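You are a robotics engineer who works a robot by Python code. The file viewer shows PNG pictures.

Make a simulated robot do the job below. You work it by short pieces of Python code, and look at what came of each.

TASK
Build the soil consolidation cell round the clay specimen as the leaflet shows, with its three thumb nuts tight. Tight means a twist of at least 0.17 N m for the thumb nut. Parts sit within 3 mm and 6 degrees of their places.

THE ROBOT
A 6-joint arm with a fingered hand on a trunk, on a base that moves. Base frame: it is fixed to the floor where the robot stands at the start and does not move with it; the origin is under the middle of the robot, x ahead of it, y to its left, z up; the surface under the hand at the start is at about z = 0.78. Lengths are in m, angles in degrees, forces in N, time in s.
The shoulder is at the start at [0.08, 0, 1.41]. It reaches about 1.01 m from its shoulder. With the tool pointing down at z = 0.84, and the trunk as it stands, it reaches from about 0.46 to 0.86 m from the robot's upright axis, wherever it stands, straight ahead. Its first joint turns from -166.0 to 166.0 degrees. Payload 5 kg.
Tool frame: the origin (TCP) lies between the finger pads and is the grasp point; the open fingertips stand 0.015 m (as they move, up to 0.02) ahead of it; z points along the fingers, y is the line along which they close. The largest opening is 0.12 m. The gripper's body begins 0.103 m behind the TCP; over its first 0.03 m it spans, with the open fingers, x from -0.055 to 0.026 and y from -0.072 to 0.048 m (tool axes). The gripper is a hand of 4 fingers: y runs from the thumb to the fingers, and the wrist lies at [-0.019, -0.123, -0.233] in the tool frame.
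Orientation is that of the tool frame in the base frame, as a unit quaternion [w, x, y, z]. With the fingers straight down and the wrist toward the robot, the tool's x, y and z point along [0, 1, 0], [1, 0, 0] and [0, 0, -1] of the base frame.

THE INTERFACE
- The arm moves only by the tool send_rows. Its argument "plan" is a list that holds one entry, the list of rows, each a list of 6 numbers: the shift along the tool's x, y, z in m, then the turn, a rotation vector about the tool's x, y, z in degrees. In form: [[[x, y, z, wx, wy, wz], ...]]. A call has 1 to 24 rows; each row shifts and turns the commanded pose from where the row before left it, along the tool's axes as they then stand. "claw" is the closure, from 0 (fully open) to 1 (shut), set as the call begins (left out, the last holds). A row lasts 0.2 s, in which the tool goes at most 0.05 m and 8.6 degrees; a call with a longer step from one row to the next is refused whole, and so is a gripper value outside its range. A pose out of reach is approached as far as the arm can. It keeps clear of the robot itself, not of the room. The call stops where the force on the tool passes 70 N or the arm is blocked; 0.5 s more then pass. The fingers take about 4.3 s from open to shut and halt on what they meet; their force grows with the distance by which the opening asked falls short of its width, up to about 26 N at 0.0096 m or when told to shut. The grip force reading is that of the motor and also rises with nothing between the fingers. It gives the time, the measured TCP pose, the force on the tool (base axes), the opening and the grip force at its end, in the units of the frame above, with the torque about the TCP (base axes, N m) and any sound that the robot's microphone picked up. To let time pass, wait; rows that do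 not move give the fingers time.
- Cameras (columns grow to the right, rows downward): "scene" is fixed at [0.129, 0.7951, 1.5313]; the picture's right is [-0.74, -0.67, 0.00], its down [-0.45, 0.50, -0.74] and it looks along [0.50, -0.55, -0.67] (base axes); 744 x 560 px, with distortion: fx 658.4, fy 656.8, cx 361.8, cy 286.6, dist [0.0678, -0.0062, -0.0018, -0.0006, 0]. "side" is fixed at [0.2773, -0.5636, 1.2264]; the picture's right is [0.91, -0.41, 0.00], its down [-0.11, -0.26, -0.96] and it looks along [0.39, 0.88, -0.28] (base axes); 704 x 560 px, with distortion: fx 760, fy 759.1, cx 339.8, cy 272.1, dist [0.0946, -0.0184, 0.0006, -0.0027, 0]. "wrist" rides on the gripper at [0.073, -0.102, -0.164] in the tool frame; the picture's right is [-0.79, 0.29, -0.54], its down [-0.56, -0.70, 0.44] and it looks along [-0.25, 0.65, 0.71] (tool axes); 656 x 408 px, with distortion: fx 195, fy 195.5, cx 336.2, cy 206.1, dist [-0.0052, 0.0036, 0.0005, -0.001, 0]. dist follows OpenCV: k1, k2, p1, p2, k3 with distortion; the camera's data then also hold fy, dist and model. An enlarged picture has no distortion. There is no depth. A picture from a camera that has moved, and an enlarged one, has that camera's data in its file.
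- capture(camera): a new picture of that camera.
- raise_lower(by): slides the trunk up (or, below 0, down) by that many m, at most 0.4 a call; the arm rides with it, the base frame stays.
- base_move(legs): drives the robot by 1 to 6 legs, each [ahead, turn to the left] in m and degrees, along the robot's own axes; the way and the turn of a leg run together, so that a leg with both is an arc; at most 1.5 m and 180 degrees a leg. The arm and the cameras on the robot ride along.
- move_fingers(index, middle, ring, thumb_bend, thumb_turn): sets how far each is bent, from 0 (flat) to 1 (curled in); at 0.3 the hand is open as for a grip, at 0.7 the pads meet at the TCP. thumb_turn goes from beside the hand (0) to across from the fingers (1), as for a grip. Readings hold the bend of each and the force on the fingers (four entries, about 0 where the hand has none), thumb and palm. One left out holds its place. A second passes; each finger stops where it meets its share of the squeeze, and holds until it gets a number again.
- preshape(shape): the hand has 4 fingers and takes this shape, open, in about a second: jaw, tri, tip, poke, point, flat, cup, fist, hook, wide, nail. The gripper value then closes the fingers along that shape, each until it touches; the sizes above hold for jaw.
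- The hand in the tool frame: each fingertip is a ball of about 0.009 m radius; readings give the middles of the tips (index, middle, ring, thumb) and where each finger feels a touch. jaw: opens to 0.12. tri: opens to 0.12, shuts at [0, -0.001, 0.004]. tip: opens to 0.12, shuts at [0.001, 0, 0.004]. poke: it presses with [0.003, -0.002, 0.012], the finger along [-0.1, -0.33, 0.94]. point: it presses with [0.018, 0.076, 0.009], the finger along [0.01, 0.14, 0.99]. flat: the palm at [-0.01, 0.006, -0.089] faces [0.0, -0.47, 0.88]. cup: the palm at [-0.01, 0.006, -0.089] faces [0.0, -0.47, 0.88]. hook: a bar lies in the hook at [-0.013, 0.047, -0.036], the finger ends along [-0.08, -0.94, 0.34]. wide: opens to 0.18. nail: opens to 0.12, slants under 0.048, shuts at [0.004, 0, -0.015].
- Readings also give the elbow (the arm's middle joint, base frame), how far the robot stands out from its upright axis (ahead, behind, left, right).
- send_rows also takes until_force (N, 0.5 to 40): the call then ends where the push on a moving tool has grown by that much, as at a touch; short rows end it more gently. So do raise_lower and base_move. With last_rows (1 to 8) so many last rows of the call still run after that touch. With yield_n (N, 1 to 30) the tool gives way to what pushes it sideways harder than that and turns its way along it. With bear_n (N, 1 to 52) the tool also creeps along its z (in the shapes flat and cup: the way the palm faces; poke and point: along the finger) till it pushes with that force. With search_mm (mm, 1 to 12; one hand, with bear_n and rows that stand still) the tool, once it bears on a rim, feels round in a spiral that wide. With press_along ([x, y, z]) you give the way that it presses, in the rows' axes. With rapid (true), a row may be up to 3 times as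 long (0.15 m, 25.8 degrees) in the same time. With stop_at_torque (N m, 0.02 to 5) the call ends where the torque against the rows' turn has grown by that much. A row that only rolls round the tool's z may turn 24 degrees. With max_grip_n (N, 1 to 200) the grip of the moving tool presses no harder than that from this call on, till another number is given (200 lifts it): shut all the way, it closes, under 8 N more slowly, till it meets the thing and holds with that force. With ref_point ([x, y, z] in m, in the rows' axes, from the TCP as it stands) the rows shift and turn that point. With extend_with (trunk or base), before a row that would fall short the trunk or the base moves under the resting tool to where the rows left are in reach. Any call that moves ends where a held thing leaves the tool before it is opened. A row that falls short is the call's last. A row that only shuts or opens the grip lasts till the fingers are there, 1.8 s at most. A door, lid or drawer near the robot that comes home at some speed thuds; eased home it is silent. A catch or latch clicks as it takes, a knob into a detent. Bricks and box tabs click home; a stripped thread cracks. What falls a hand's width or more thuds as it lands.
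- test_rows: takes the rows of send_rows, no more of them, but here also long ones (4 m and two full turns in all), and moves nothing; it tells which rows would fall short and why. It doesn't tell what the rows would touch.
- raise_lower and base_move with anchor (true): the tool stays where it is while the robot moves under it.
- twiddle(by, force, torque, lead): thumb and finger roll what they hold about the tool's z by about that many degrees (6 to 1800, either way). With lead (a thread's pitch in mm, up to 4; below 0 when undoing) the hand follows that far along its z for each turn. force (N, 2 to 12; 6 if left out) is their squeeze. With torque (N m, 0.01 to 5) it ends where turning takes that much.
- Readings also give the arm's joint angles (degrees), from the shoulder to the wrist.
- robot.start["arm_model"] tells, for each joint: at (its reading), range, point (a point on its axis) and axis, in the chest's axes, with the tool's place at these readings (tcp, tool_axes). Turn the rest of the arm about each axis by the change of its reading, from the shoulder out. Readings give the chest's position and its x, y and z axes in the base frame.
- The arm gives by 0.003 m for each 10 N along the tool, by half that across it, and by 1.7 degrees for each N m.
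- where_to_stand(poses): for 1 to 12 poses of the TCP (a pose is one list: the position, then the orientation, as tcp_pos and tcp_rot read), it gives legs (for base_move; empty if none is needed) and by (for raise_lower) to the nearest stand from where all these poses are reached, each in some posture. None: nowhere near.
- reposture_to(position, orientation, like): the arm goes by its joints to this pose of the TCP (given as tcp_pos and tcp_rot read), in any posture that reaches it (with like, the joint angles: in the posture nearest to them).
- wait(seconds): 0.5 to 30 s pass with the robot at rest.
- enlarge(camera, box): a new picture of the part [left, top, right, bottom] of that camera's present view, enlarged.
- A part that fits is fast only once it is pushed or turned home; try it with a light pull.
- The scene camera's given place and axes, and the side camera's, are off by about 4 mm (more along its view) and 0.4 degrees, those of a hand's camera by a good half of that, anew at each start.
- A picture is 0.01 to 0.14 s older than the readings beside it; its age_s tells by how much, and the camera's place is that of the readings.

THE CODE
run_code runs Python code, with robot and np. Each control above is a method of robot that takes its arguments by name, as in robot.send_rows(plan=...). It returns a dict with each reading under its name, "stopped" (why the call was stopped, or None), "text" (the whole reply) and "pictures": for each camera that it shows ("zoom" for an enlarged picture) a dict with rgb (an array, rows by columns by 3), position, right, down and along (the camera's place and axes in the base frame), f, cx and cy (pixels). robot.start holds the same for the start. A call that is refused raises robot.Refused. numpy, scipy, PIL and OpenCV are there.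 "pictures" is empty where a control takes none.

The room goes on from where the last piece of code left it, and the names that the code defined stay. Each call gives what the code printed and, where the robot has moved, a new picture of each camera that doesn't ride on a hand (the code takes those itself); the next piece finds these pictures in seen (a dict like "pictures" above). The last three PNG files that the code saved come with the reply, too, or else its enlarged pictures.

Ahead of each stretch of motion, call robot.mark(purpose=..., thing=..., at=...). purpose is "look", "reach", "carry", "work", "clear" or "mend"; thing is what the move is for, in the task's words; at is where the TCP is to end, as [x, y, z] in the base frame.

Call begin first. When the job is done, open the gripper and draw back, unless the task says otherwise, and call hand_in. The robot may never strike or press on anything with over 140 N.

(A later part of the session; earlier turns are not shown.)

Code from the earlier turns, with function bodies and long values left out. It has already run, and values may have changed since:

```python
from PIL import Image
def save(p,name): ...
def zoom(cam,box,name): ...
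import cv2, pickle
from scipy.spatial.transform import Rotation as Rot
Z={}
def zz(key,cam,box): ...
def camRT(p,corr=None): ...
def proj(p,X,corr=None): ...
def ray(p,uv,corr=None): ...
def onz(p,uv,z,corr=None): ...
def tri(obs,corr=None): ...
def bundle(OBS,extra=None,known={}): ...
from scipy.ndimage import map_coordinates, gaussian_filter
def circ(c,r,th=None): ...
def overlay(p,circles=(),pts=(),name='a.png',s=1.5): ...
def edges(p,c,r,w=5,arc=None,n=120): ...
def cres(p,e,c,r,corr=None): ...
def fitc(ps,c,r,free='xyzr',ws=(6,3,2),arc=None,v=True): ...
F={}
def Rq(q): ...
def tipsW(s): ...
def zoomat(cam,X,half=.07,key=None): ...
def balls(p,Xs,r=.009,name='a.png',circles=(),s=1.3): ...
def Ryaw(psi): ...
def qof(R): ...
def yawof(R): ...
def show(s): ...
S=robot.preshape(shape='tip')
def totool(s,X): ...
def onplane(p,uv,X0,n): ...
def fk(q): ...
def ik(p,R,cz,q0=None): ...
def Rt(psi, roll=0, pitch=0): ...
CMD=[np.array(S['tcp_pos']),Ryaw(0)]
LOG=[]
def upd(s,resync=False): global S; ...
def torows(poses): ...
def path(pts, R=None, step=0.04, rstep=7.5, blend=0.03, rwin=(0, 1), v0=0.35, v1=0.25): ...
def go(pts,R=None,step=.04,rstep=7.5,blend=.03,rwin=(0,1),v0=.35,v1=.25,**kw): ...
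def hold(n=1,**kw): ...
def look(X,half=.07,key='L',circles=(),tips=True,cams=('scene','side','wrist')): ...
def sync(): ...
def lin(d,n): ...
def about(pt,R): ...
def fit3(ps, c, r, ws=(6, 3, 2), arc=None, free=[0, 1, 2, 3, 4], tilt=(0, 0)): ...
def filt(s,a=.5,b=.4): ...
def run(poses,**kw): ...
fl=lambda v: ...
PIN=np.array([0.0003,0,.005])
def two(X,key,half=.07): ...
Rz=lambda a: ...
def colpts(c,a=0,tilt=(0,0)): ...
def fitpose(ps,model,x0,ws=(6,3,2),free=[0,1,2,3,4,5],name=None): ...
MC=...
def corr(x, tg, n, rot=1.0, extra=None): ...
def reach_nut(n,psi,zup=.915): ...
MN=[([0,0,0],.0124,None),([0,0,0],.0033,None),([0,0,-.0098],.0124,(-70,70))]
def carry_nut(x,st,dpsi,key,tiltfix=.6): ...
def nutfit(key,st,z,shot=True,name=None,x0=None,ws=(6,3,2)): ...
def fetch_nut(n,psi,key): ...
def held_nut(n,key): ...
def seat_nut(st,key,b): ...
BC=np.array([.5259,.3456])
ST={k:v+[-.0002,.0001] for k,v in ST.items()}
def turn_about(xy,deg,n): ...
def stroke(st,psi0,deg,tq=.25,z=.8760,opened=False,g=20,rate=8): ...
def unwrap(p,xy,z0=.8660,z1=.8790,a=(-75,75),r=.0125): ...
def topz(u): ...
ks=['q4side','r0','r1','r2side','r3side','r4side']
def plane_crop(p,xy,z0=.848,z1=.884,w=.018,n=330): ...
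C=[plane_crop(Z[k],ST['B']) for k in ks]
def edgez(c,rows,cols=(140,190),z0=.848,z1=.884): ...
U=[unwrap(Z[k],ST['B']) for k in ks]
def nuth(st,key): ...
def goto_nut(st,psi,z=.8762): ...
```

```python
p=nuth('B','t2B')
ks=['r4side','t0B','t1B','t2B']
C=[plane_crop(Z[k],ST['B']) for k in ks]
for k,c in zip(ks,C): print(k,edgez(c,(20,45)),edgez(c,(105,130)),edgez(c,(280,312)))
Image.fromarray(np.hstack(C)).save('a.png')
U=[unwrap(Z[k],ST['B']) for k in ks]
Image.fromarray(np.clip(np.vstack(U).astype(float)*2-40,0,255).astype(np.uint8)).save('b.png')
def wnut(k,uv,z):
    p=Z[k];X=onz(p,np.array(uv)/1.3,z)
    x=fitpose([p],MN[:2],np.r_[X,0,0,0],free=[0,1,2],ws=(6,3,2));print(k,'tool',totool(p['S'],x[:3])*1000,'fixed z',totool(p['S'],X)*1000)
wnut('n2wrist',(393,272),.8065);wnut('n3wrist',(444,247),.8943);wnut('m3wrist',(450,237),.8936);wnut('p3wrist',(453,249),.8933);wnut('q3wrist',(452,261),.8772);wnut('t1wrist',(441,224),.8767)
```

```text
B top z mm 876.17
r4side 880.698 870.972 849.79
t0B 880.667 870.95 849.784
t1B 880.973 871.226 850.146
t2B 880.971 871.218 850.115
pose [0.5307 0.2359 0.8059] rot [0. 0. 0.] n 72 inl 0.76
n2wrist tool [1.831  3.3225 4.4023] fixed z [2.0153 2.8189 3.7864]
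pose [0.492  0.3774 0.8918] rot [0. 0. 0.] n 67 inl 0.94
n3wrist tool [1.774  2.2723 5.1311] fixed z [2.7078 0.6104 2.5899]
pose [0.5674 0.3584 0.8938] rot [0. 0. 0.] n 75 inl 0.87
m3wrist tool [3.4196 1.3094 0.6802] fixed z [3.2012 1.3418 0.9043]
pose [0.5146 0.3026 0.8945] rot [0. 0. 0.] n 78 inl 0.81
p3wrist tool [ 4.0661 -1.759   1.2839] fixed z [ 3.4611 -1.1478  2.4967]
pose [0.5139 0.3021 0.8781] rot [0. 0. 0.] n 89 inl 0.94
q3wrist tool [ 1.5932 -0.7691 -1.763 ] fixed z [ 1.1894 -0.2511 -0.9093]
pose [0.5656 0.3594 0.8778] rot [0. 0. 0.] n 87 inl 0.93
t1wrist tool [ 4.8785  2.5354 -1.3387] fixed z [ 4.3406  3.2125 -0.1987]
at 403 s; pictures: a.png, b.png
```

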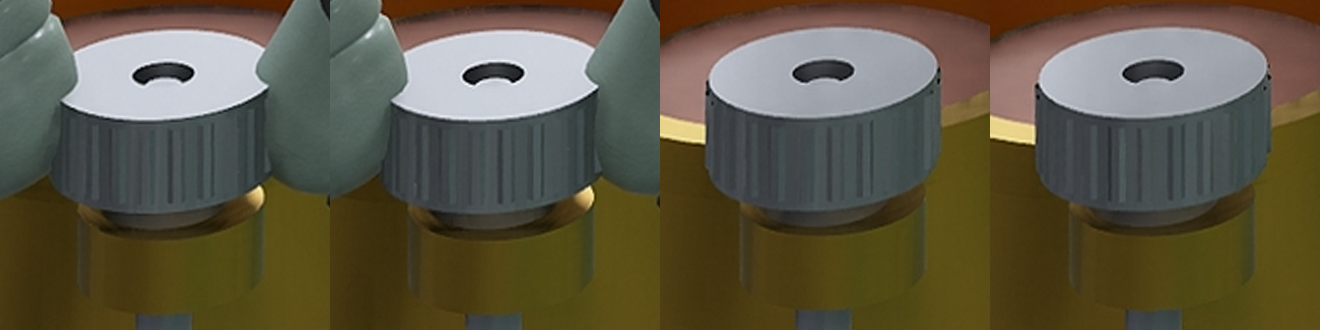

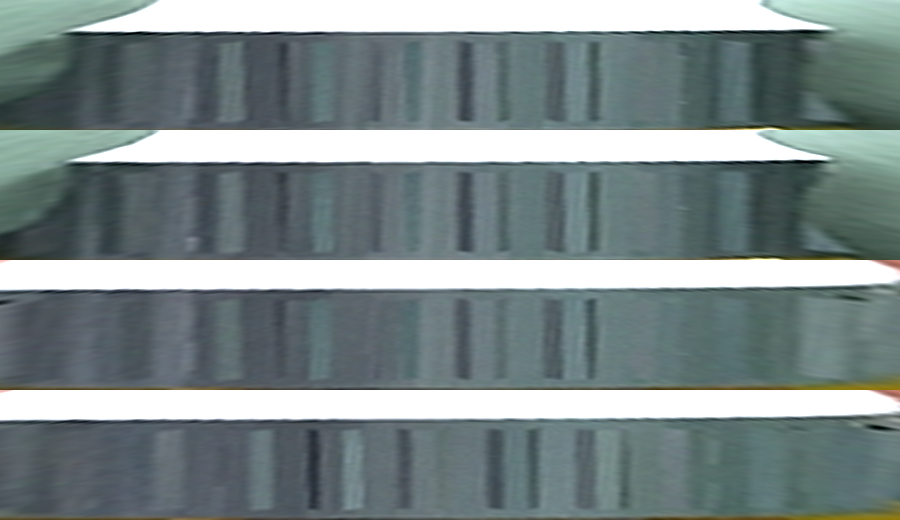

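```python
ks=[]
for i in range(6):
    nuth('B','w%d'%i);ks.append('w%d'%i)
C=[plane_crop(Z[k],ST['B']) for k in ks]
for k,c in zip(ks,C): print(k,edgez(c,(20,45)),edgez(c,(105,130)),edgez(c,(280,312)))
Image.fromarray(np.vstack([np.hstack(C[:3]),np.hstack(C[3:])])).save('a.png')
U=[unwrap(Z[k],ST['B']) for k in ks]
Image.fromarray(np.clip(np.vstack(U).astype(float)*2-40,0,255).astype(np.uint8)).save('b.png')
```

```text
B top z mm 876.17
B top z mm 876.17
B top z mm 876.17
B top z mm 876.16
B top z mm 876.17
B top z mm 876.17
w0 880.955 871.218 850.106
w1 880.955 871.219 850.115
w2 880.975 871.228 850.118
w3 880.945 871.217 850.107
w4 880.972 871.224 850.042
w5 880.97 871.228 850.047
at 410 s; pictures: a.png, b.png
```

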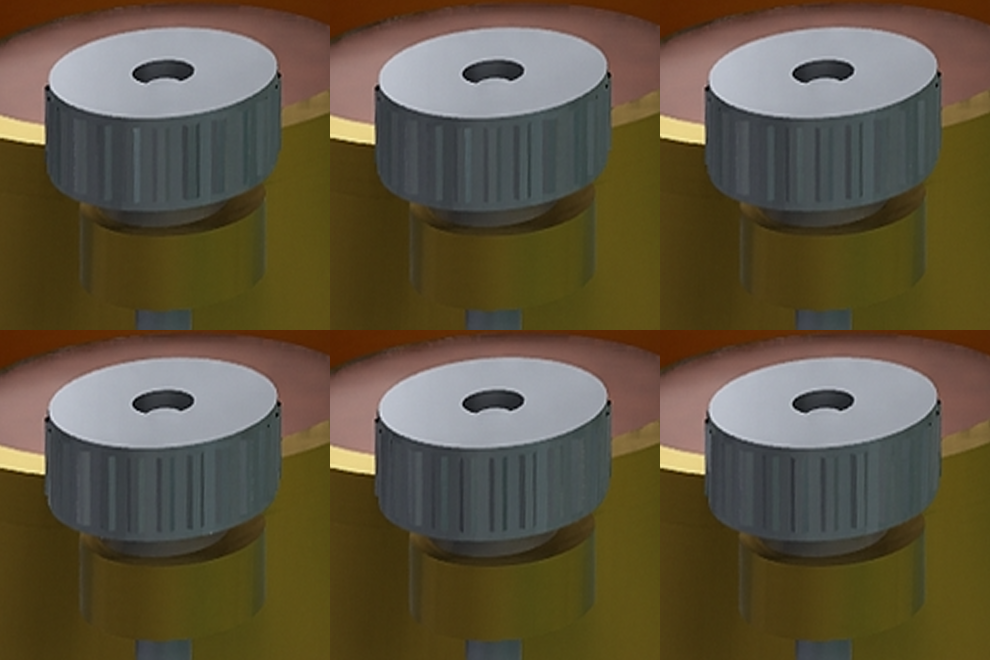

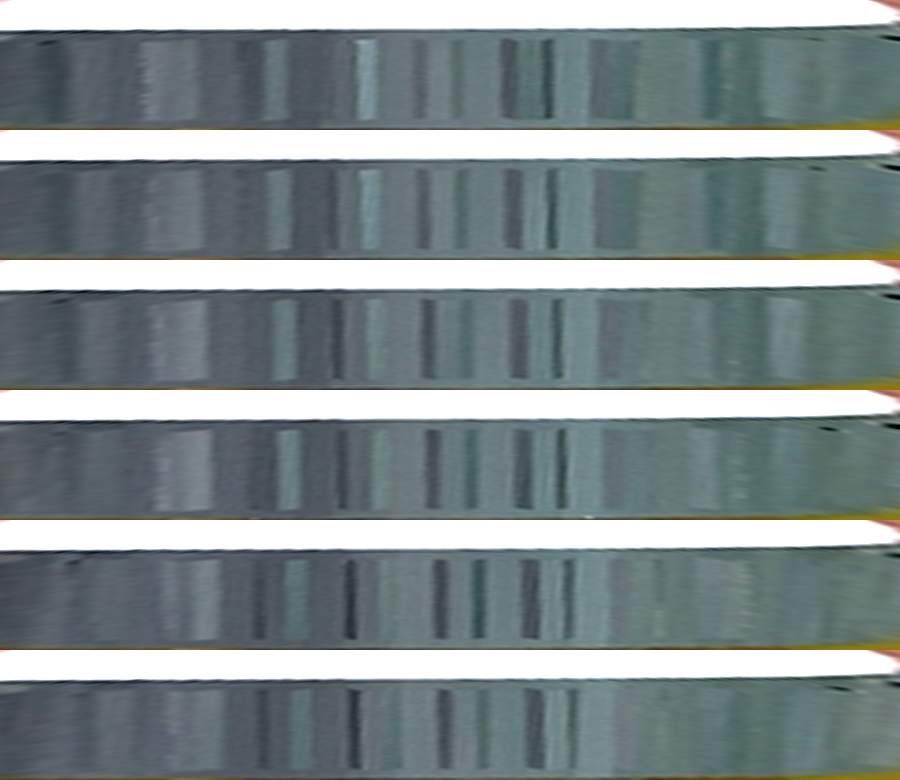

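```python
run(lin(CMD[1]@[.0025,.0018,0],2))
s=robot.twiddle(by=160,force=8);upd(s);filt(s)
def series(sts,name):
    ks=[]
    for i,st in enumerate(sts):
        nuth(st,name+str(i));ks.append(name+str(i))
    U=[unwrap(Z[k],ST[st]) for k,st in zip(ks,sts)]
    Image.fromarray(np.clip(np.vstack(U).astype(float)*2-40,0,255).astype(np.uint8)).save('b.png')
series('AAABBCC','u')
xc=fitpose(two(np.r_[BC,.86],'k8'),MC,[.5258,.3454,.8625,0,0,0.0]);save(Z['k8side'],'a.png');save(Z['k8scene'],'c.png')
```

```text
t 415.2 stop None | tcp [0.5669, 0.3578, 0.8758] yaw 103.8 z [ 0.0015  0.0042 -1.    ] F [-0.3, 0.3, 0.0] T [0.0, 0.04, 0.02] open 0.0356 grip 0.1 ff [0.0, 0.0, 0.0, 0.0, 0.0, 0.0]
    joints allow a turn about the tool's z of: [150.0, -30.0]
    tips [0.0011, 0.0257, 0.0051] [0.0, -0.0271, 0.0033] err mm [-0.7 -1.2 -0.9] deg [ 0.14 -0.05 -0.13]
t 425.1 stop it turns too hard, or the strokes slip, at about 0.18 N m | tcp [0.5667, 0.3578, 0.8757] yaw 103.8 z [ 0.0015  0.0042 -1.    ] F [0.5, 0.6, -0.8] T [0.01, 0.01, -0.01] open 0.0299 grip 0.1 ff [0.1, 0.0, 0.1, 0.1, 0.0, 0.0]
    mean force: [0.11, -0.62, 0.35]
    fingers rolled: 89.0
    strokes: 3
    tips [0.0021, 0.024, 0.0047] [-0.0001, -0.0237, 0.0027] err mm [-0.5 -0.6 -0.5] deg [ 0.09 -0.03 -0.08]
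A top z mm 876.55
A top z mm 876.54
A top z mm 876.54
B top z mm 876.24
B top z mm 876.24
C top z mm 876.39
C top z mm 876.39
pose [0.5264 0.3455 0.8624] rot [ 0.2  -0.04 -0.08] n 896 inl 0.8
at 425 s; pictures: scene, side, b.png, a.png, c.png
```

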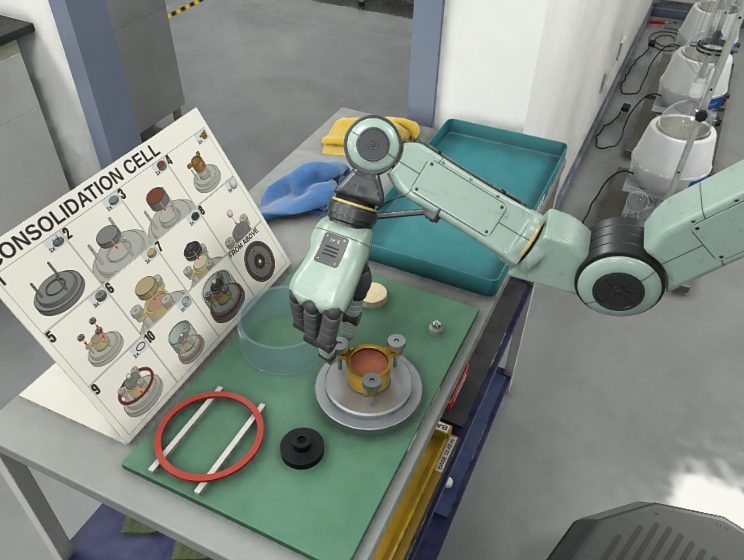

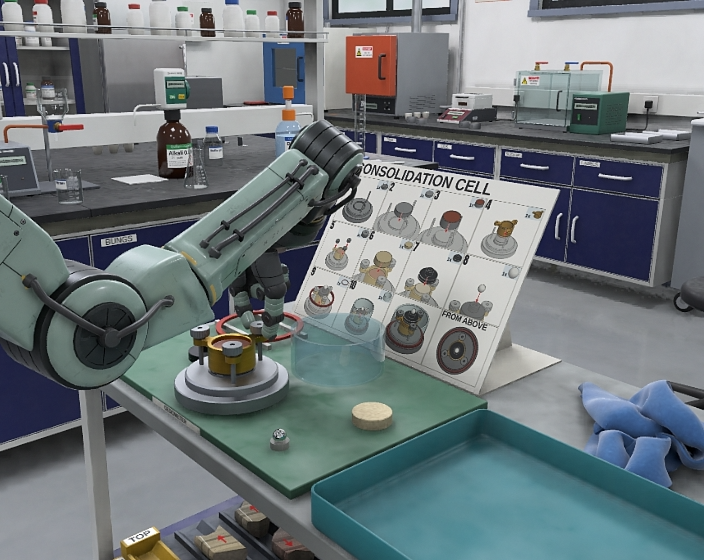

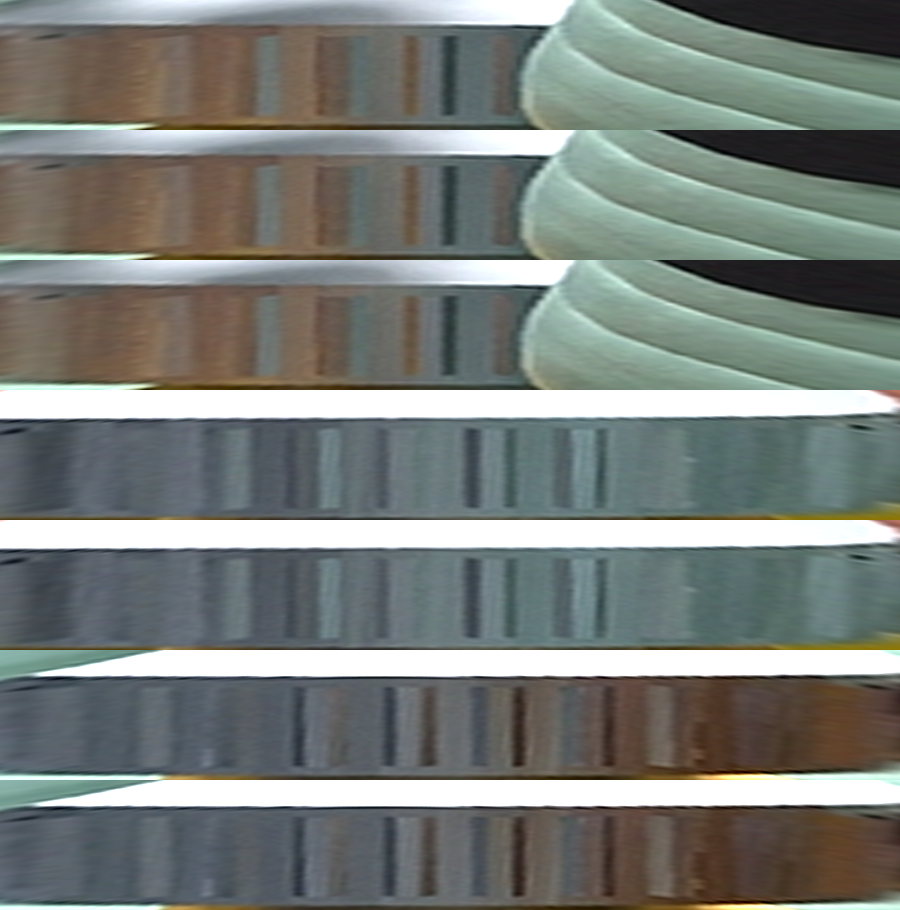

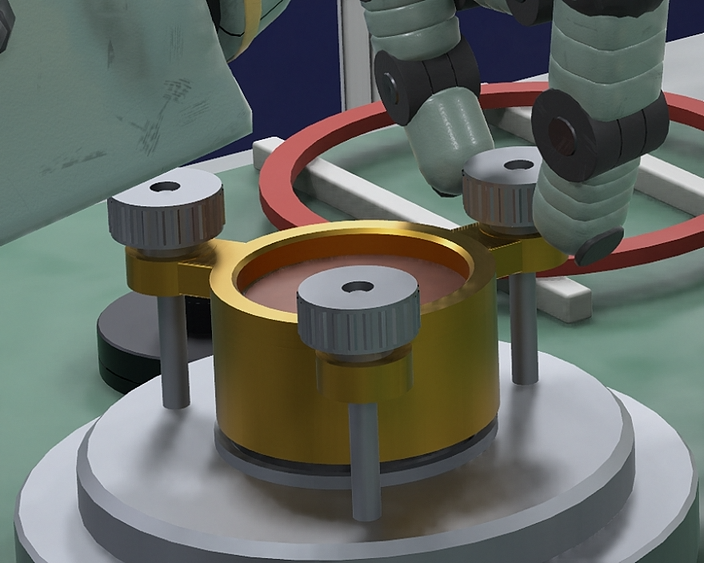

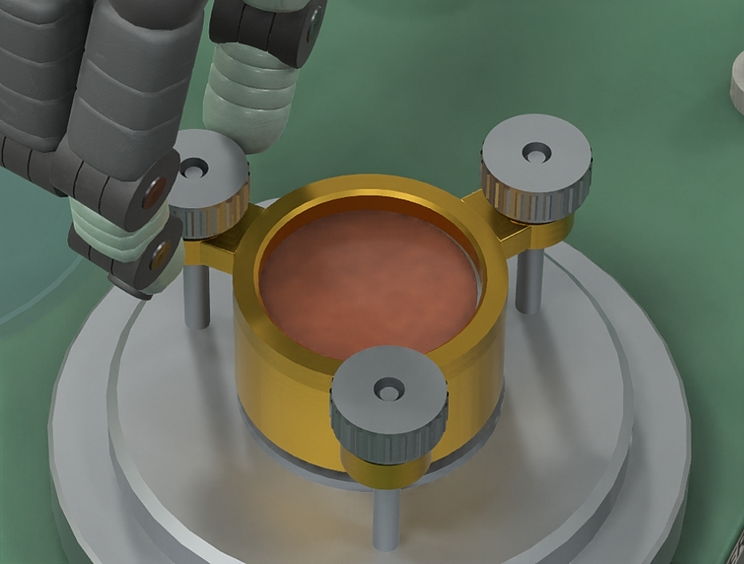

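```python
import re
print([ (l['clock'],t) for l in LOG for t in l['text'].split('\n') if re.search('sound|crack|click|thud|heard',t)])
s=robot.twiddle(by=120,force=11);upd(s);filt(s)
series('AAABBCC','v')
```

```text
[]
t 434.4 stop it turns too hard, or the strokes slip, at about 0.23 N m | tcp [0.5666, 0.358, 0.8759] yaw 103.8 z [ 0.0015  0.0042 -1.    ] F [0.0, -1.1, 0.5] T [0.02, -0.01, 0.0] open 0.0327 grip 0.2 ff [0.0, 0.0, 0.1, 0.1, 0.1, 0.0]
    mean force: [0.03, -0.29, 0.08]
    fingers rolled: 84.0
    strokes: 3
    tips [0.0023, 0.0221, 0.0042] [0.0004, -0.0247, 0.0032] err mm [-0.4 -0.1 -0.1] deg [ 0.05 -0.02 -0.05]
A top z mm 876.5
A top z mm 876.49
A top z mm 876.5
B top z mm 876.23
B top z mm 876.23
C top z mm 876.39
C top z mm 876.39
at 434 s; pictures: scene, side, b.png
```

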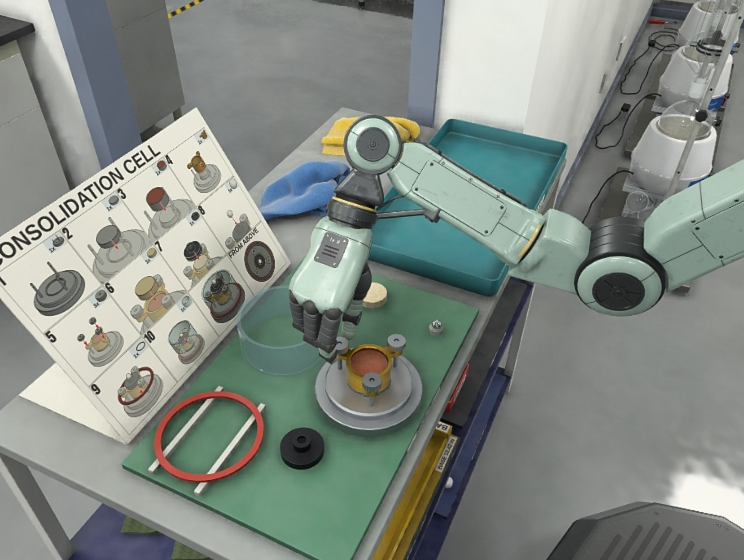

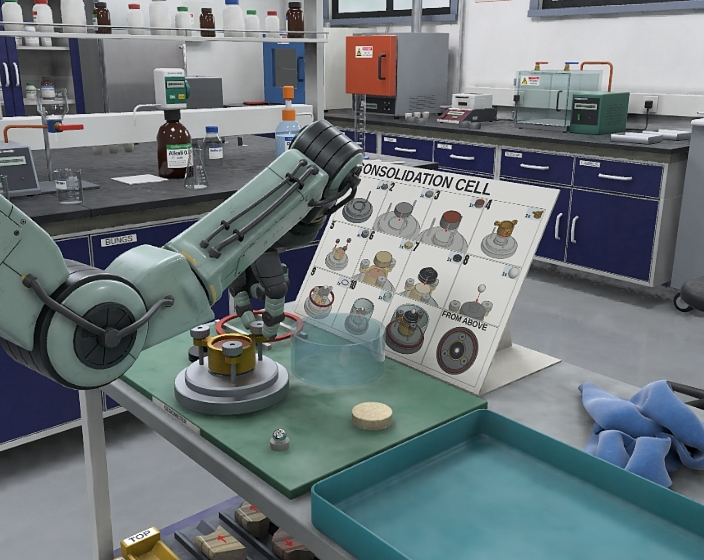

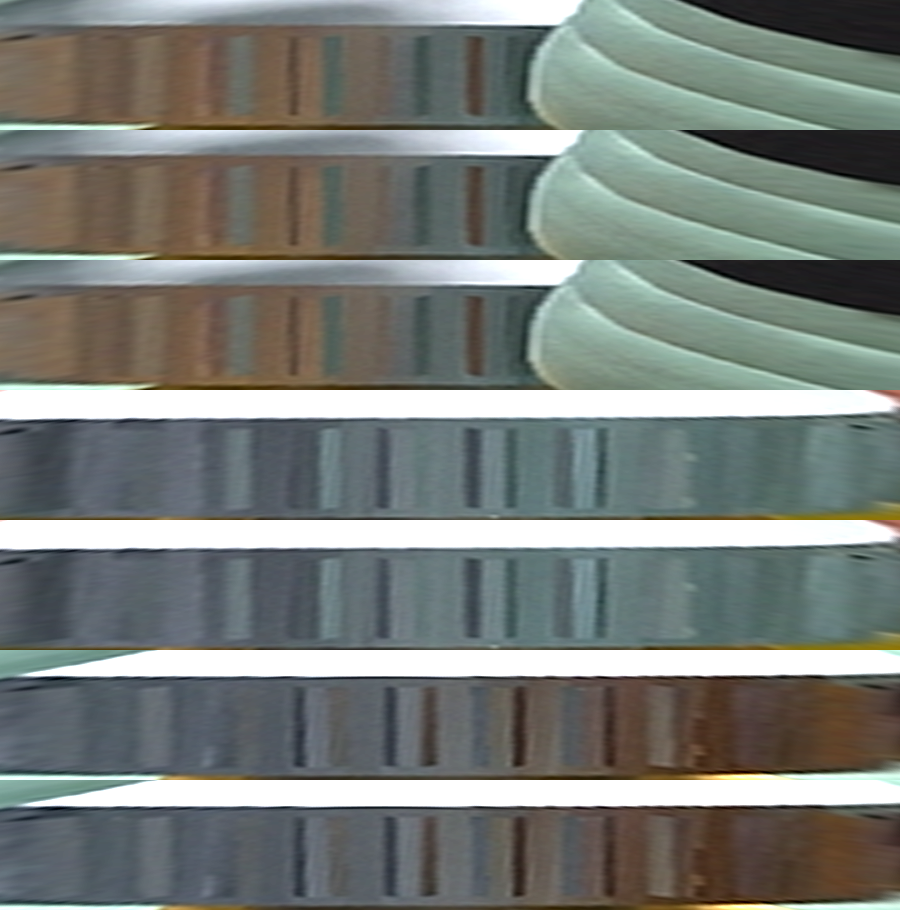

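```python
def wcentre(st,key,z=.8764):
    p=zoomat('wrist',np.r_[ST[st],z],.05,key);p['S']=LOG[-1]
    best=None
    if 'g' not in p: p['g']=np.stack([gaussian_filter(p['rgb'][...,i].astype(float),.8) for i in range(3)],-1)
    G=gaussian_filter(np.hypot(*np.gradient(p['g'].mean(2))),1.0)
    for dx in np.arange(-.006,.0061,.0003):
        for dy in np.arange(-.006,.0061,.0003):
            c=np.r_[ST[st]+[dx,dy],z];u=np.vstack([proj(p,circ(c,.0124)[::3]),proj(p,circ(c,.0033)[::6])])
            sc=np.sqrt(map_coordinates(G,[u[:,1],u[:,0]],order=1)).sum()
            if best is None or sc>best[0]: best=(sc,c)
    overlay(p,[(best[1],.0124),(best[1],.0033)],name='c.png',s=1.2)
    t=totool(S,best[1]);print('nut in tool mm',t*1000);return t
goto_nut('C',46,.8765)
t=wcentre('C','x1')
look(np.r_[ST['C'],.87],half=.05,key='x2',cams=('scene','side'));
```

```text
t 434.9 stop None | tcp [0.5668, 0.3582, 0.8759] yaw 103.8 z [ 0.0015  0.0042 -1.    ] F [0.1, 0.0, 0.9] T [-0.01, 0.02, 0.02] open 0.0335 grip 0.2 ff [0.0, 0.0, 0.0, 0.1, 0.0, 0.0]
    mean force: [-0.15, -0.01, 0.21]
    joints allow a turn about the tool's z of: [150.0, -30.0]
    tips [0.0009, 0.0247, 0.0049] [0.0, -0.0263, 0.0035] err mm [ 0.   0.2 -0. ] deg [ 0.03 -0.01 -0.03]
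t 438.2 stop None | tcp [0.4942, 0.3757, 0.8775] yaw 46.1 z [-0.0041 -0.0048 -1.    ] F [0.5, -0.3, 0.7] T [0.03, -0.02, -0.02] open 0.0333 grip 0.1 ff [0.1, 0.1, 0.0, 0.0, 0.1, 0.0]
    joints allow a turn about the tool's z of: [80.0, -80.0]
    tips [-0.0004, 0.026, 0.0047] [0.0, -0.0263, 0.0035] err mm [1.1 0.1 1. ] deg [-0.28  0.24  0.06]
nut in tool mm [ 3.6535 -0.8809  1.1042]
at 438 s; pictures: scene, side, c.png, a.png, b.png
```

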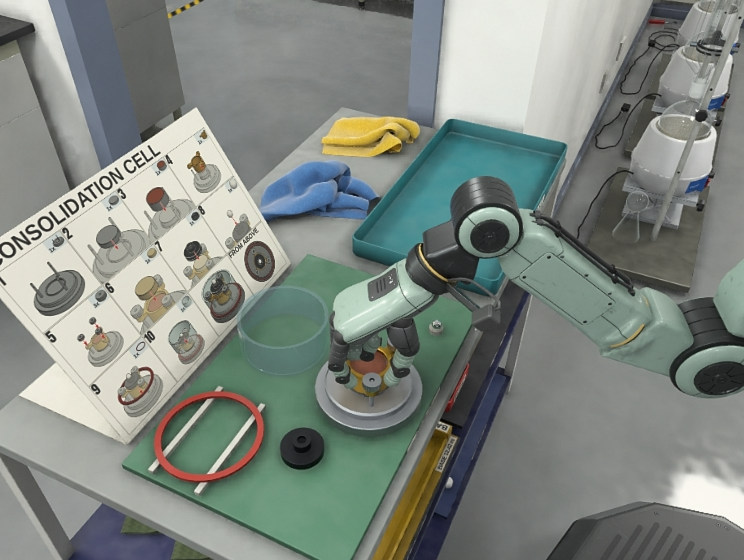

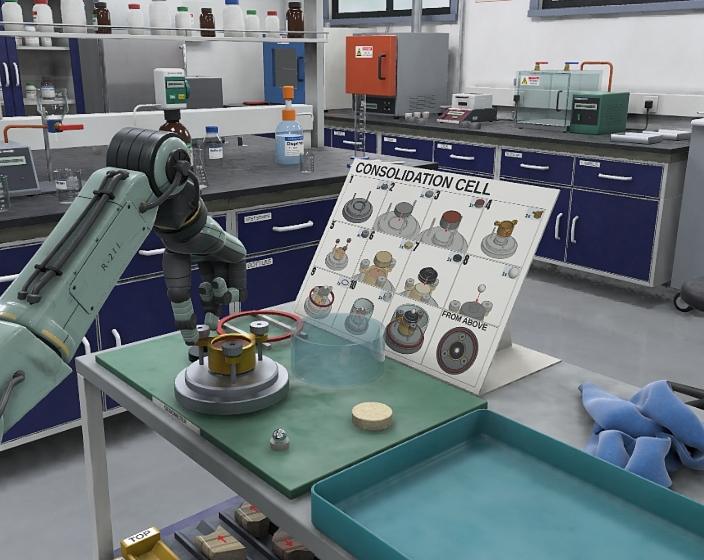

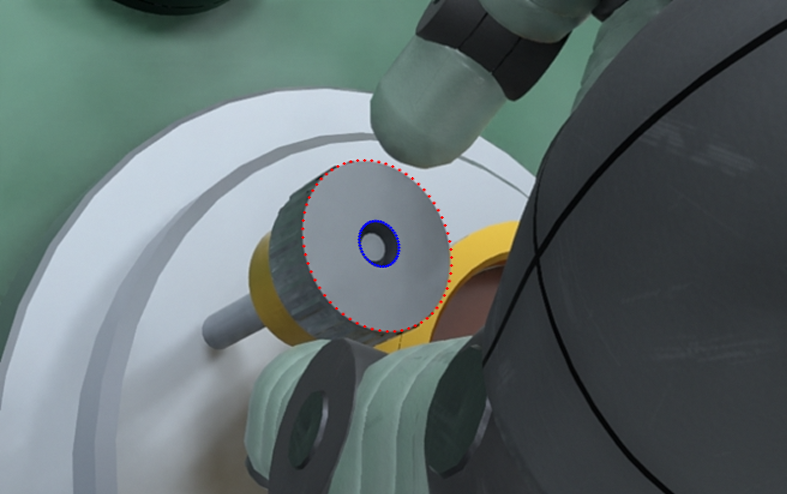

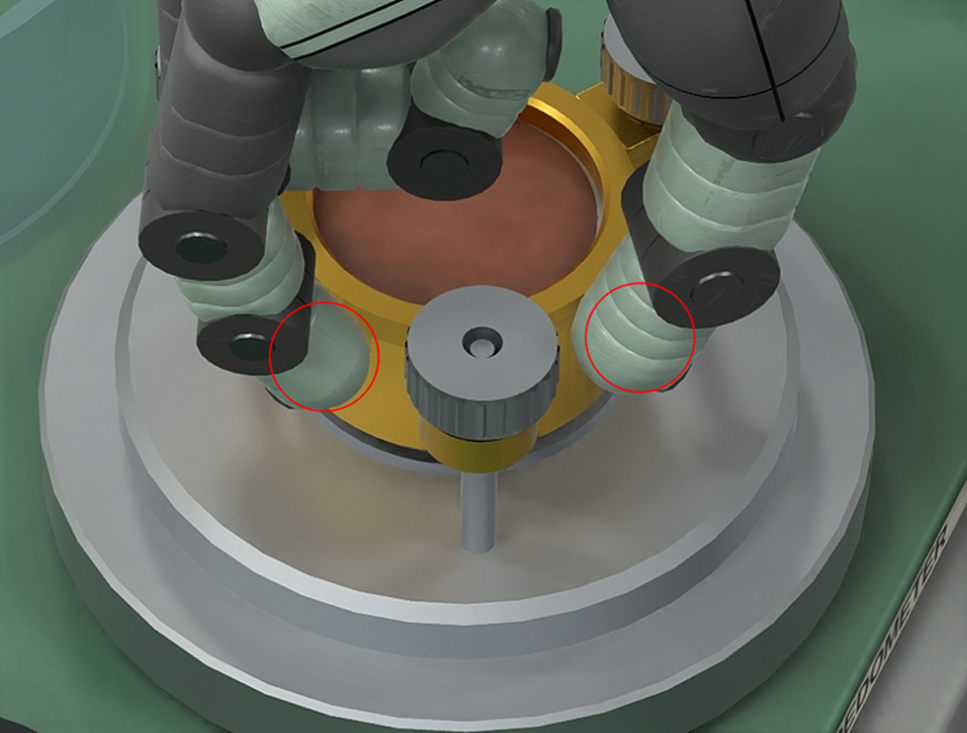

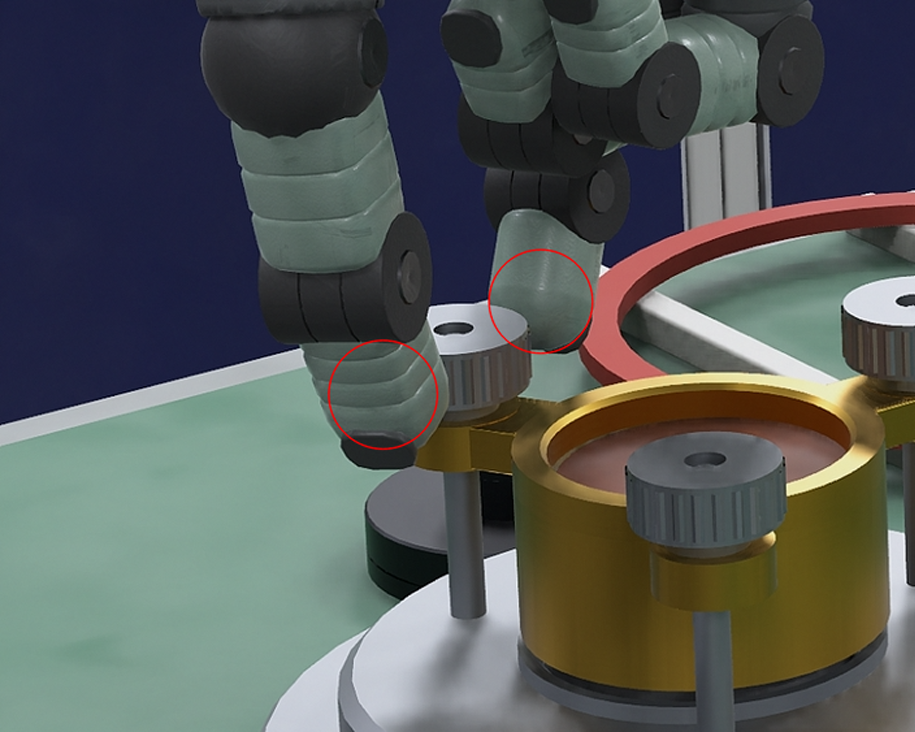

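```python
run(lin(CMD[1]@[.0014,-.0013,.0005],1))
s=robot.twiddle(by=240,force=11);upd(s);filt(s)
series('CCAABB','y')
xc=fitpose(two(np.r_[BC,.86],'k8'),MC,[.5258,.3454,.8625,0,0,0.0])
```

```text
t 438.7 stop None | tcp [0.4921, 0.3761, 0.8776] yaw 46.1 z [-0.0034 -0.003  -1.    ] F [0.1, 0.3, 0.1] T [0.02, 0.02, -0.01] open 0.0333 grip 0.1 ff [0.0, 0.0, 0.0, 0.1, 0.1, 0.0]
    joints allow a turn about the tool's z of: [80.0, -80.0]
    tips [-0.0004, 0.026, 0.0047] [0.0, -0.0263, 0.0035] err mm [0.4 0.4 1.1] deg [-0.06  0.1   0.03]
t 446.0 stop it turns too hard, or the strokes slip, at about 0.25 N m | tcp [0.4916, 0.3761, 0.8777] yaw 46.1 z [-0.0034 -0.003  -1.    ] F [-0.5, 0.6, -0.1] T [0.0, 0.01, 0.0] open 0.032 grip 0.0 ff [0.0, 0.1, 0.0, 0.0, 0.0, 0.0]
    mean force: [0.0, -0.36, 0.0]
    fingers rolled: 63.0
    strokes: 2
    tips [0.0017, 0.0232, 0.0045] [-0.0001, -0.0254, 0.0033] err mm [-0.3  0.2  0.6] deg [-0.04  0.06  0.02]
C top z mm 876.41
C top z mm 876.41
A top z mm 876.49
A top z mm 876.49
B top z mm 876.24
B top z mm 876.24
pose [0.5262 0.3455 0.8623] rot [ 0.14 -0.04  0.13] n 762 inl 0.73
at 446 s; pictures: scene, side, b.png
```

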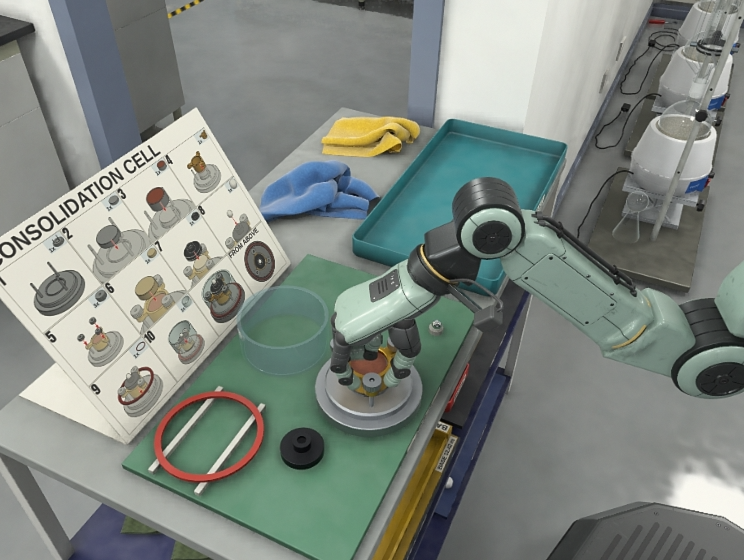

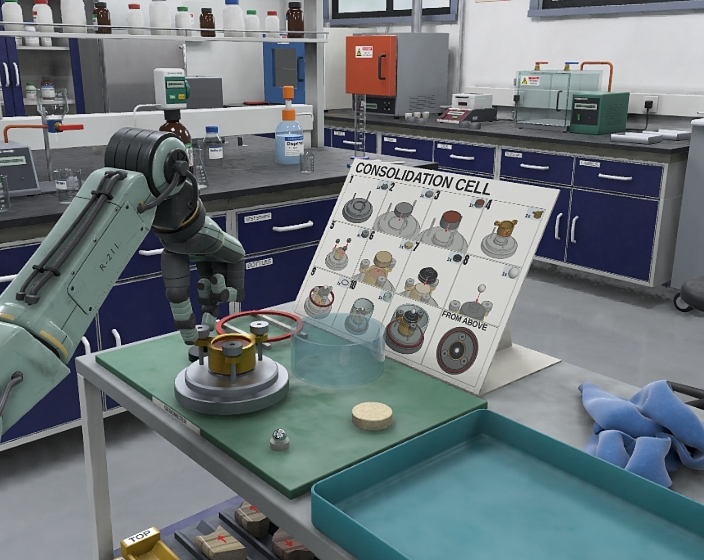

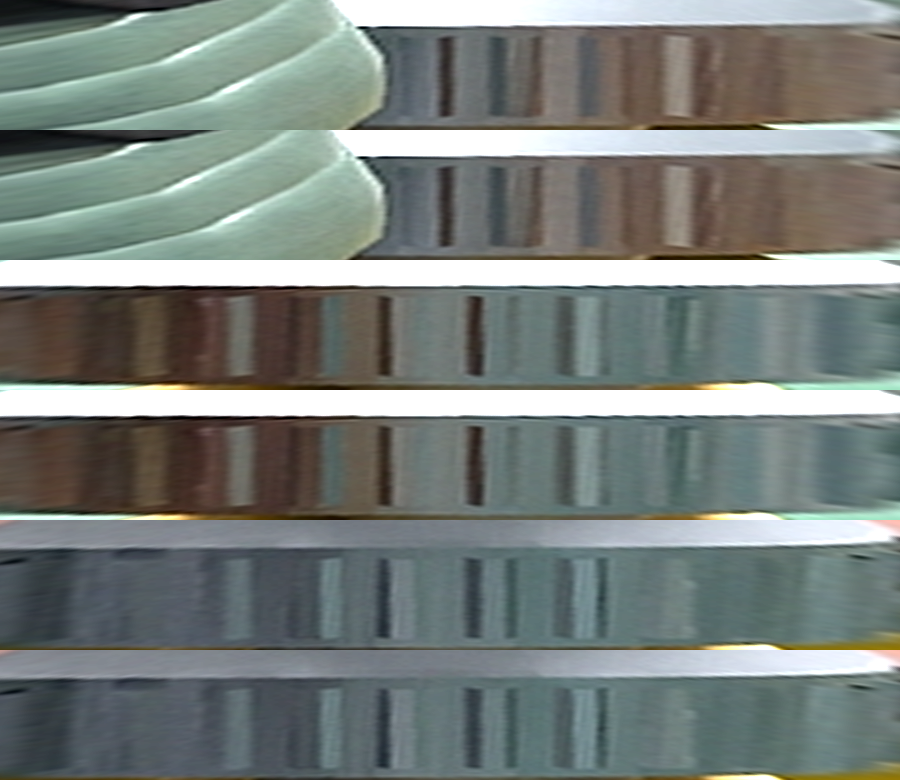

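```python
goto_nut('B',-8,.8762)
t=wcentre('B','x3',.8762)
e=np.r_[np.clip((t[:2]-[.002,.0005])*.85,-.004,.004),0]
if np.linalg.norm(e)>.0009: run(lin(CMD[1]@e,1))
s=robot.twiddle(by=240,force=11);upd(s);filt(s)
series('BBBAACC','y2')
xc=fitpose(two(np.r_[BC,.86],'k8'),MC,[.5258,.3454,.8625,0,0,0.0])
```

```text
t 446.4 stop None | tcp [0.492, 0.3759, 0.8777] yaw 46.1 z [-0.0034 -0.003  -1.    ] F [0.3, -0.6, -0.1] T [-0.01, -0.01, 0.0] open 0.0353 grip 0.0 ff [0.0, 0.0, 0.1, 0.0, 0.1, 0.0]
    mean force: [-0.03, 0.14, -0.06]
    joints allow a turn about the tool's z of: [80.0, -80.0]
    tips [0.0011, 0.0255, 0.0044] [-0.0005, -0.0272, 0.0028] err mm [ 0.2 -0.1  0.3] deg [-0.02  0.04  0.01]
t 449.5 stop None | tcp [0.5151, 0.302, 0.8754] yaw -7.9 z [ 0.0013 -0.0015 -1.    ] F [0.8, -0.4, -0.1] T [-0.01, -0.04, -0.01] open 0.036 grip 0.1 ff [0.1, 0.0, 0.1, 0.0, 0.0, 0.0]
    joints allow a turn about the tool's z of: [30.0, -120.0]
    tips [0.0011, 0.0255, 0.0044] [-0.0005, -0.0272, 0.0028] err mm [ 0.8  0.9 -0.8] deg [-0.09 -0.08  0.13]
nut in tool mm [ 0.2393 -1.143  -0.802 ]
t 450.0 stop None | tcp [0.5137, 0.299, 0.8764] yaw -7.9 z [ 0.0041 -0.0017 -1.    ] F [0.2, -0.6, 0.1] T [0.0, -0.01, -0.01] open 0.036 grip 0.1 ff [0.0, 0.0, 0.0, 0.2, 0.1, 0.1]
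    joints allow a turn about the tool's z of: [30.0, -120.0]
    tips [0.0011, 0.0255, 0.0044] [-0.0005, -0.0272, 0.0028] err mm [ 0.6 -1.3  0.6] deg [-0.06 -0.21  0.08]
t 457.5 stop it turns too hard, or the strokes slip, at about 0.28 N m | tcp [0.5111, 0.3003, 0.8751] yaw -7.7 z [ 0.0015  0.0013 -1.    ] F [0.5, 0.5, -0.3] T [0.0, 0.02, 0.01] open 0.0302 grip 0.0 ff [0.0, 0.0, 0.1, 0.1, 0.0, 0.0]
    mean force: [0.14, -0.29, -0.05]
    fingers rolled: 51.0
    strokes: 2
    tips [0.0007, 0.0236, 0.0049] [0.0014, -0.0236, 0.0027] err mm [-2.3  0.7 -1. ] deg [0.13 0.03 0.21]
B top z mm 876.25
B top z mm 876.25
B top z mm 876.25
A top z mm 876.6
A top z mm 876.58
C top z mm 876.32
C top z mm 876.32
pose [0.5263 0.3455 0.8623] rot [ 0.23 -0.1  -0.06] n 760 inl 0.82
at 457 s; pictures: scene, side, c.png, b.png
```

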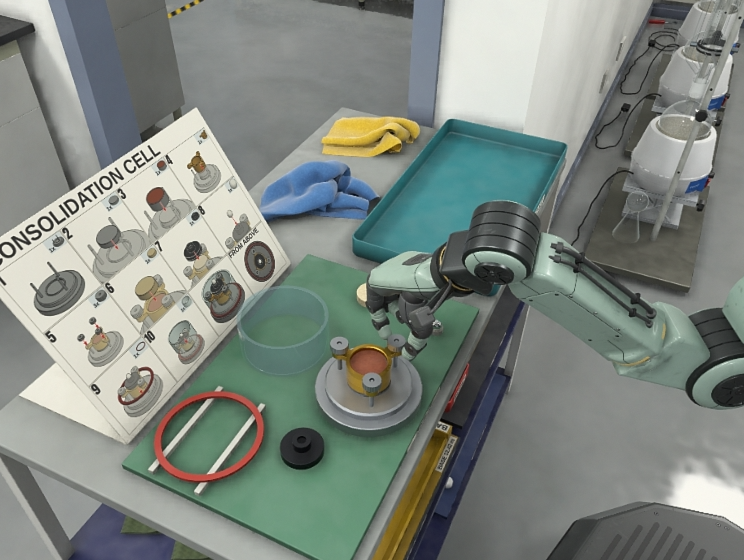

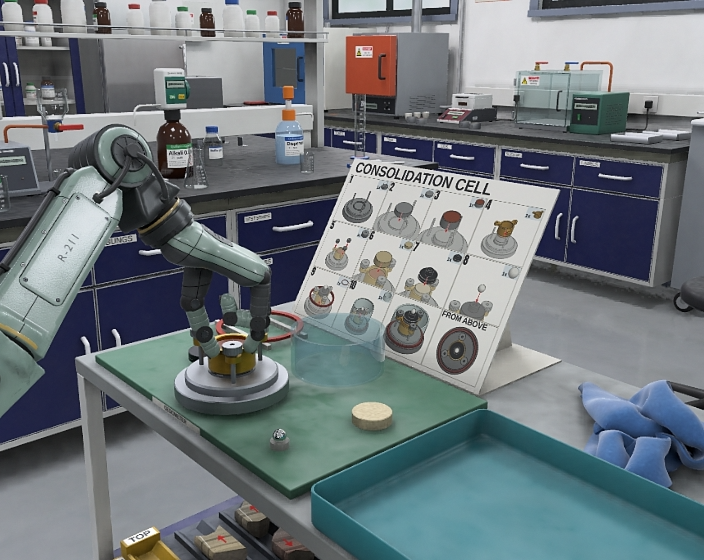

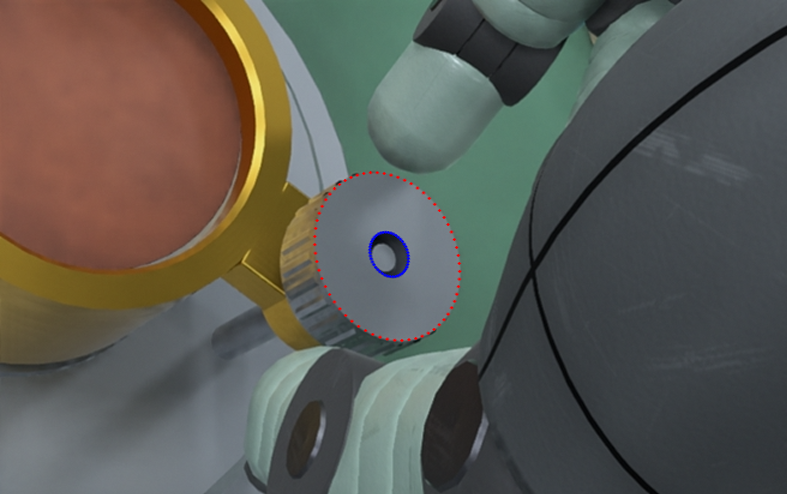

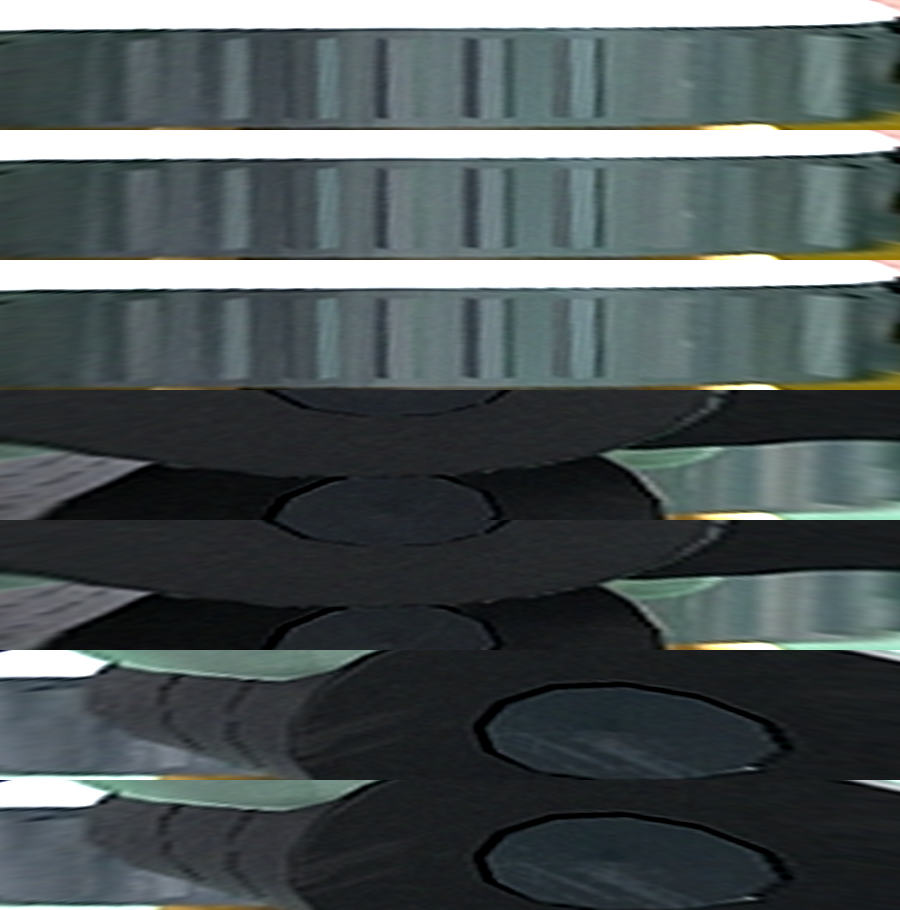

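```python
robot.mark(purpose='clear',thing='thumb nut',at=fl(np.r_[CMD[0][:2],.905]))
hold(1,claw=.70)
Rg=Rt(46,10,0);TC=F['tan'][:2];off=Ryaw(46)@[.002,0,0]
tgt=np.r_[TC,.8045]+off-Rg@PIN
robot.mark(purpose='reach',thing='upper porous stone',at=fl(tgt))
ps=path([np.r_[CMD[0][:2],.915],np.r_[tgt[:2],.895],tgt+[0,0,.016]],Rg,step=.028,blend=.022,rwin=(.15,.9),v1=.2)
k=next(i for i,q in enumerate(ps) if q[0][2]>.897)+1;print(len(ps),k)
run(ps[:k]);run(ps[k:],claw=.48)
if S['opening']>.059:
    go([tgt],Rg,step=.008,v0=.8,v1=.25)
look(np.r_[TC,.81],half=.06,key='a1',circles=[(F['tan'][:3],F['tan'][3])]);
```

```text
t 458.0 stop None | tcp [0.5113, 0.2999, 0.875] yaw -7.9 z [ 0.0028 -0.0002 -1.    ] F [-0.1, -0.5, 0.2] T [-0.01, 0.02, 0.02] open 0.0367 grip 0.0 ff [0.0, 0.0, 0.1, 0.0, 0.0, 0.0]
    mean force: [0.17, 0.13, 0.32]
    joints allow a turn about the tool's z of: [30.0, -120.0]
    tips [0.0005, 0.0272, 0.0046] [0.0004, -0.0285, 0.0033] err mm [-1.  -0.1 -0.6] deg [-0.01 -0.06 -0.04]
13 2
t 458.8 stop None | tcp [0.5127, 0.3002, 0.9017] yaw -7.9 z [ 0.003   0.0026 -1.    ] F [-0.6, 1.0, 0.8] T [-0.01, 0.0, 0.03] open 0.0369 grip 0.0 ff [0.0, 0.0, 0.1, 0.0, 0.0, 0.0]
    joints allow a turn about the tool's z of: [20.0, -110.0]
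    tips [0.0005, 0.0272, 0.0046] [0.0004, -0.0285, 0.0033] err mm [ 0.3  0.8 -0.2] deg [ 0.16 -0.05 -0.02]
t 461.3 stop None | tcp [0.6564, 0.1929, 0.8269] yaw 45.9 z [ 0.1252 -0.126  -0.9841] F [-0.9, 0.6, -0.1] T [-0.01, 0.01, 0.03] open 0.0605 grip 0.1 ff [0.1, 0.0, 0.0, 0.1, 0.1, 0.0]
    joints allow a turn about the tool's z of: [140.0, -130.0]
    tips [0.0, 0.0398, 0.0051] [-0.0002, -0.0408, 0.0027] err mm [ 1.3 -1.1  1.4] deg [-0.29 -0.03 -0.13]
t 462.4 stop None | tcp [0.655, 0.1935, 0.8091] yaw 45.9 z [ 0.1252 -0.126  -0.9841] F [-0.3, 0.8, -0.1] T [0.03, 0.02, -0.01] open 0.0605 grip 0.0 ff [0.0, 0.0, 0.0, 0.0, 0.1, 0.0]
    joints allow a turn about the tool's z of: [150.0, -120.0]
    tips [0.0, 0.0398, 0.0051] [-0.0002, -0.0408, 0.0027] err mm [-0.1 -0.5 -0.4] deg [-0.29 -0.03 -0.13]
at 462 s; pictures: scene, side, a.png, b.png, c.png
```

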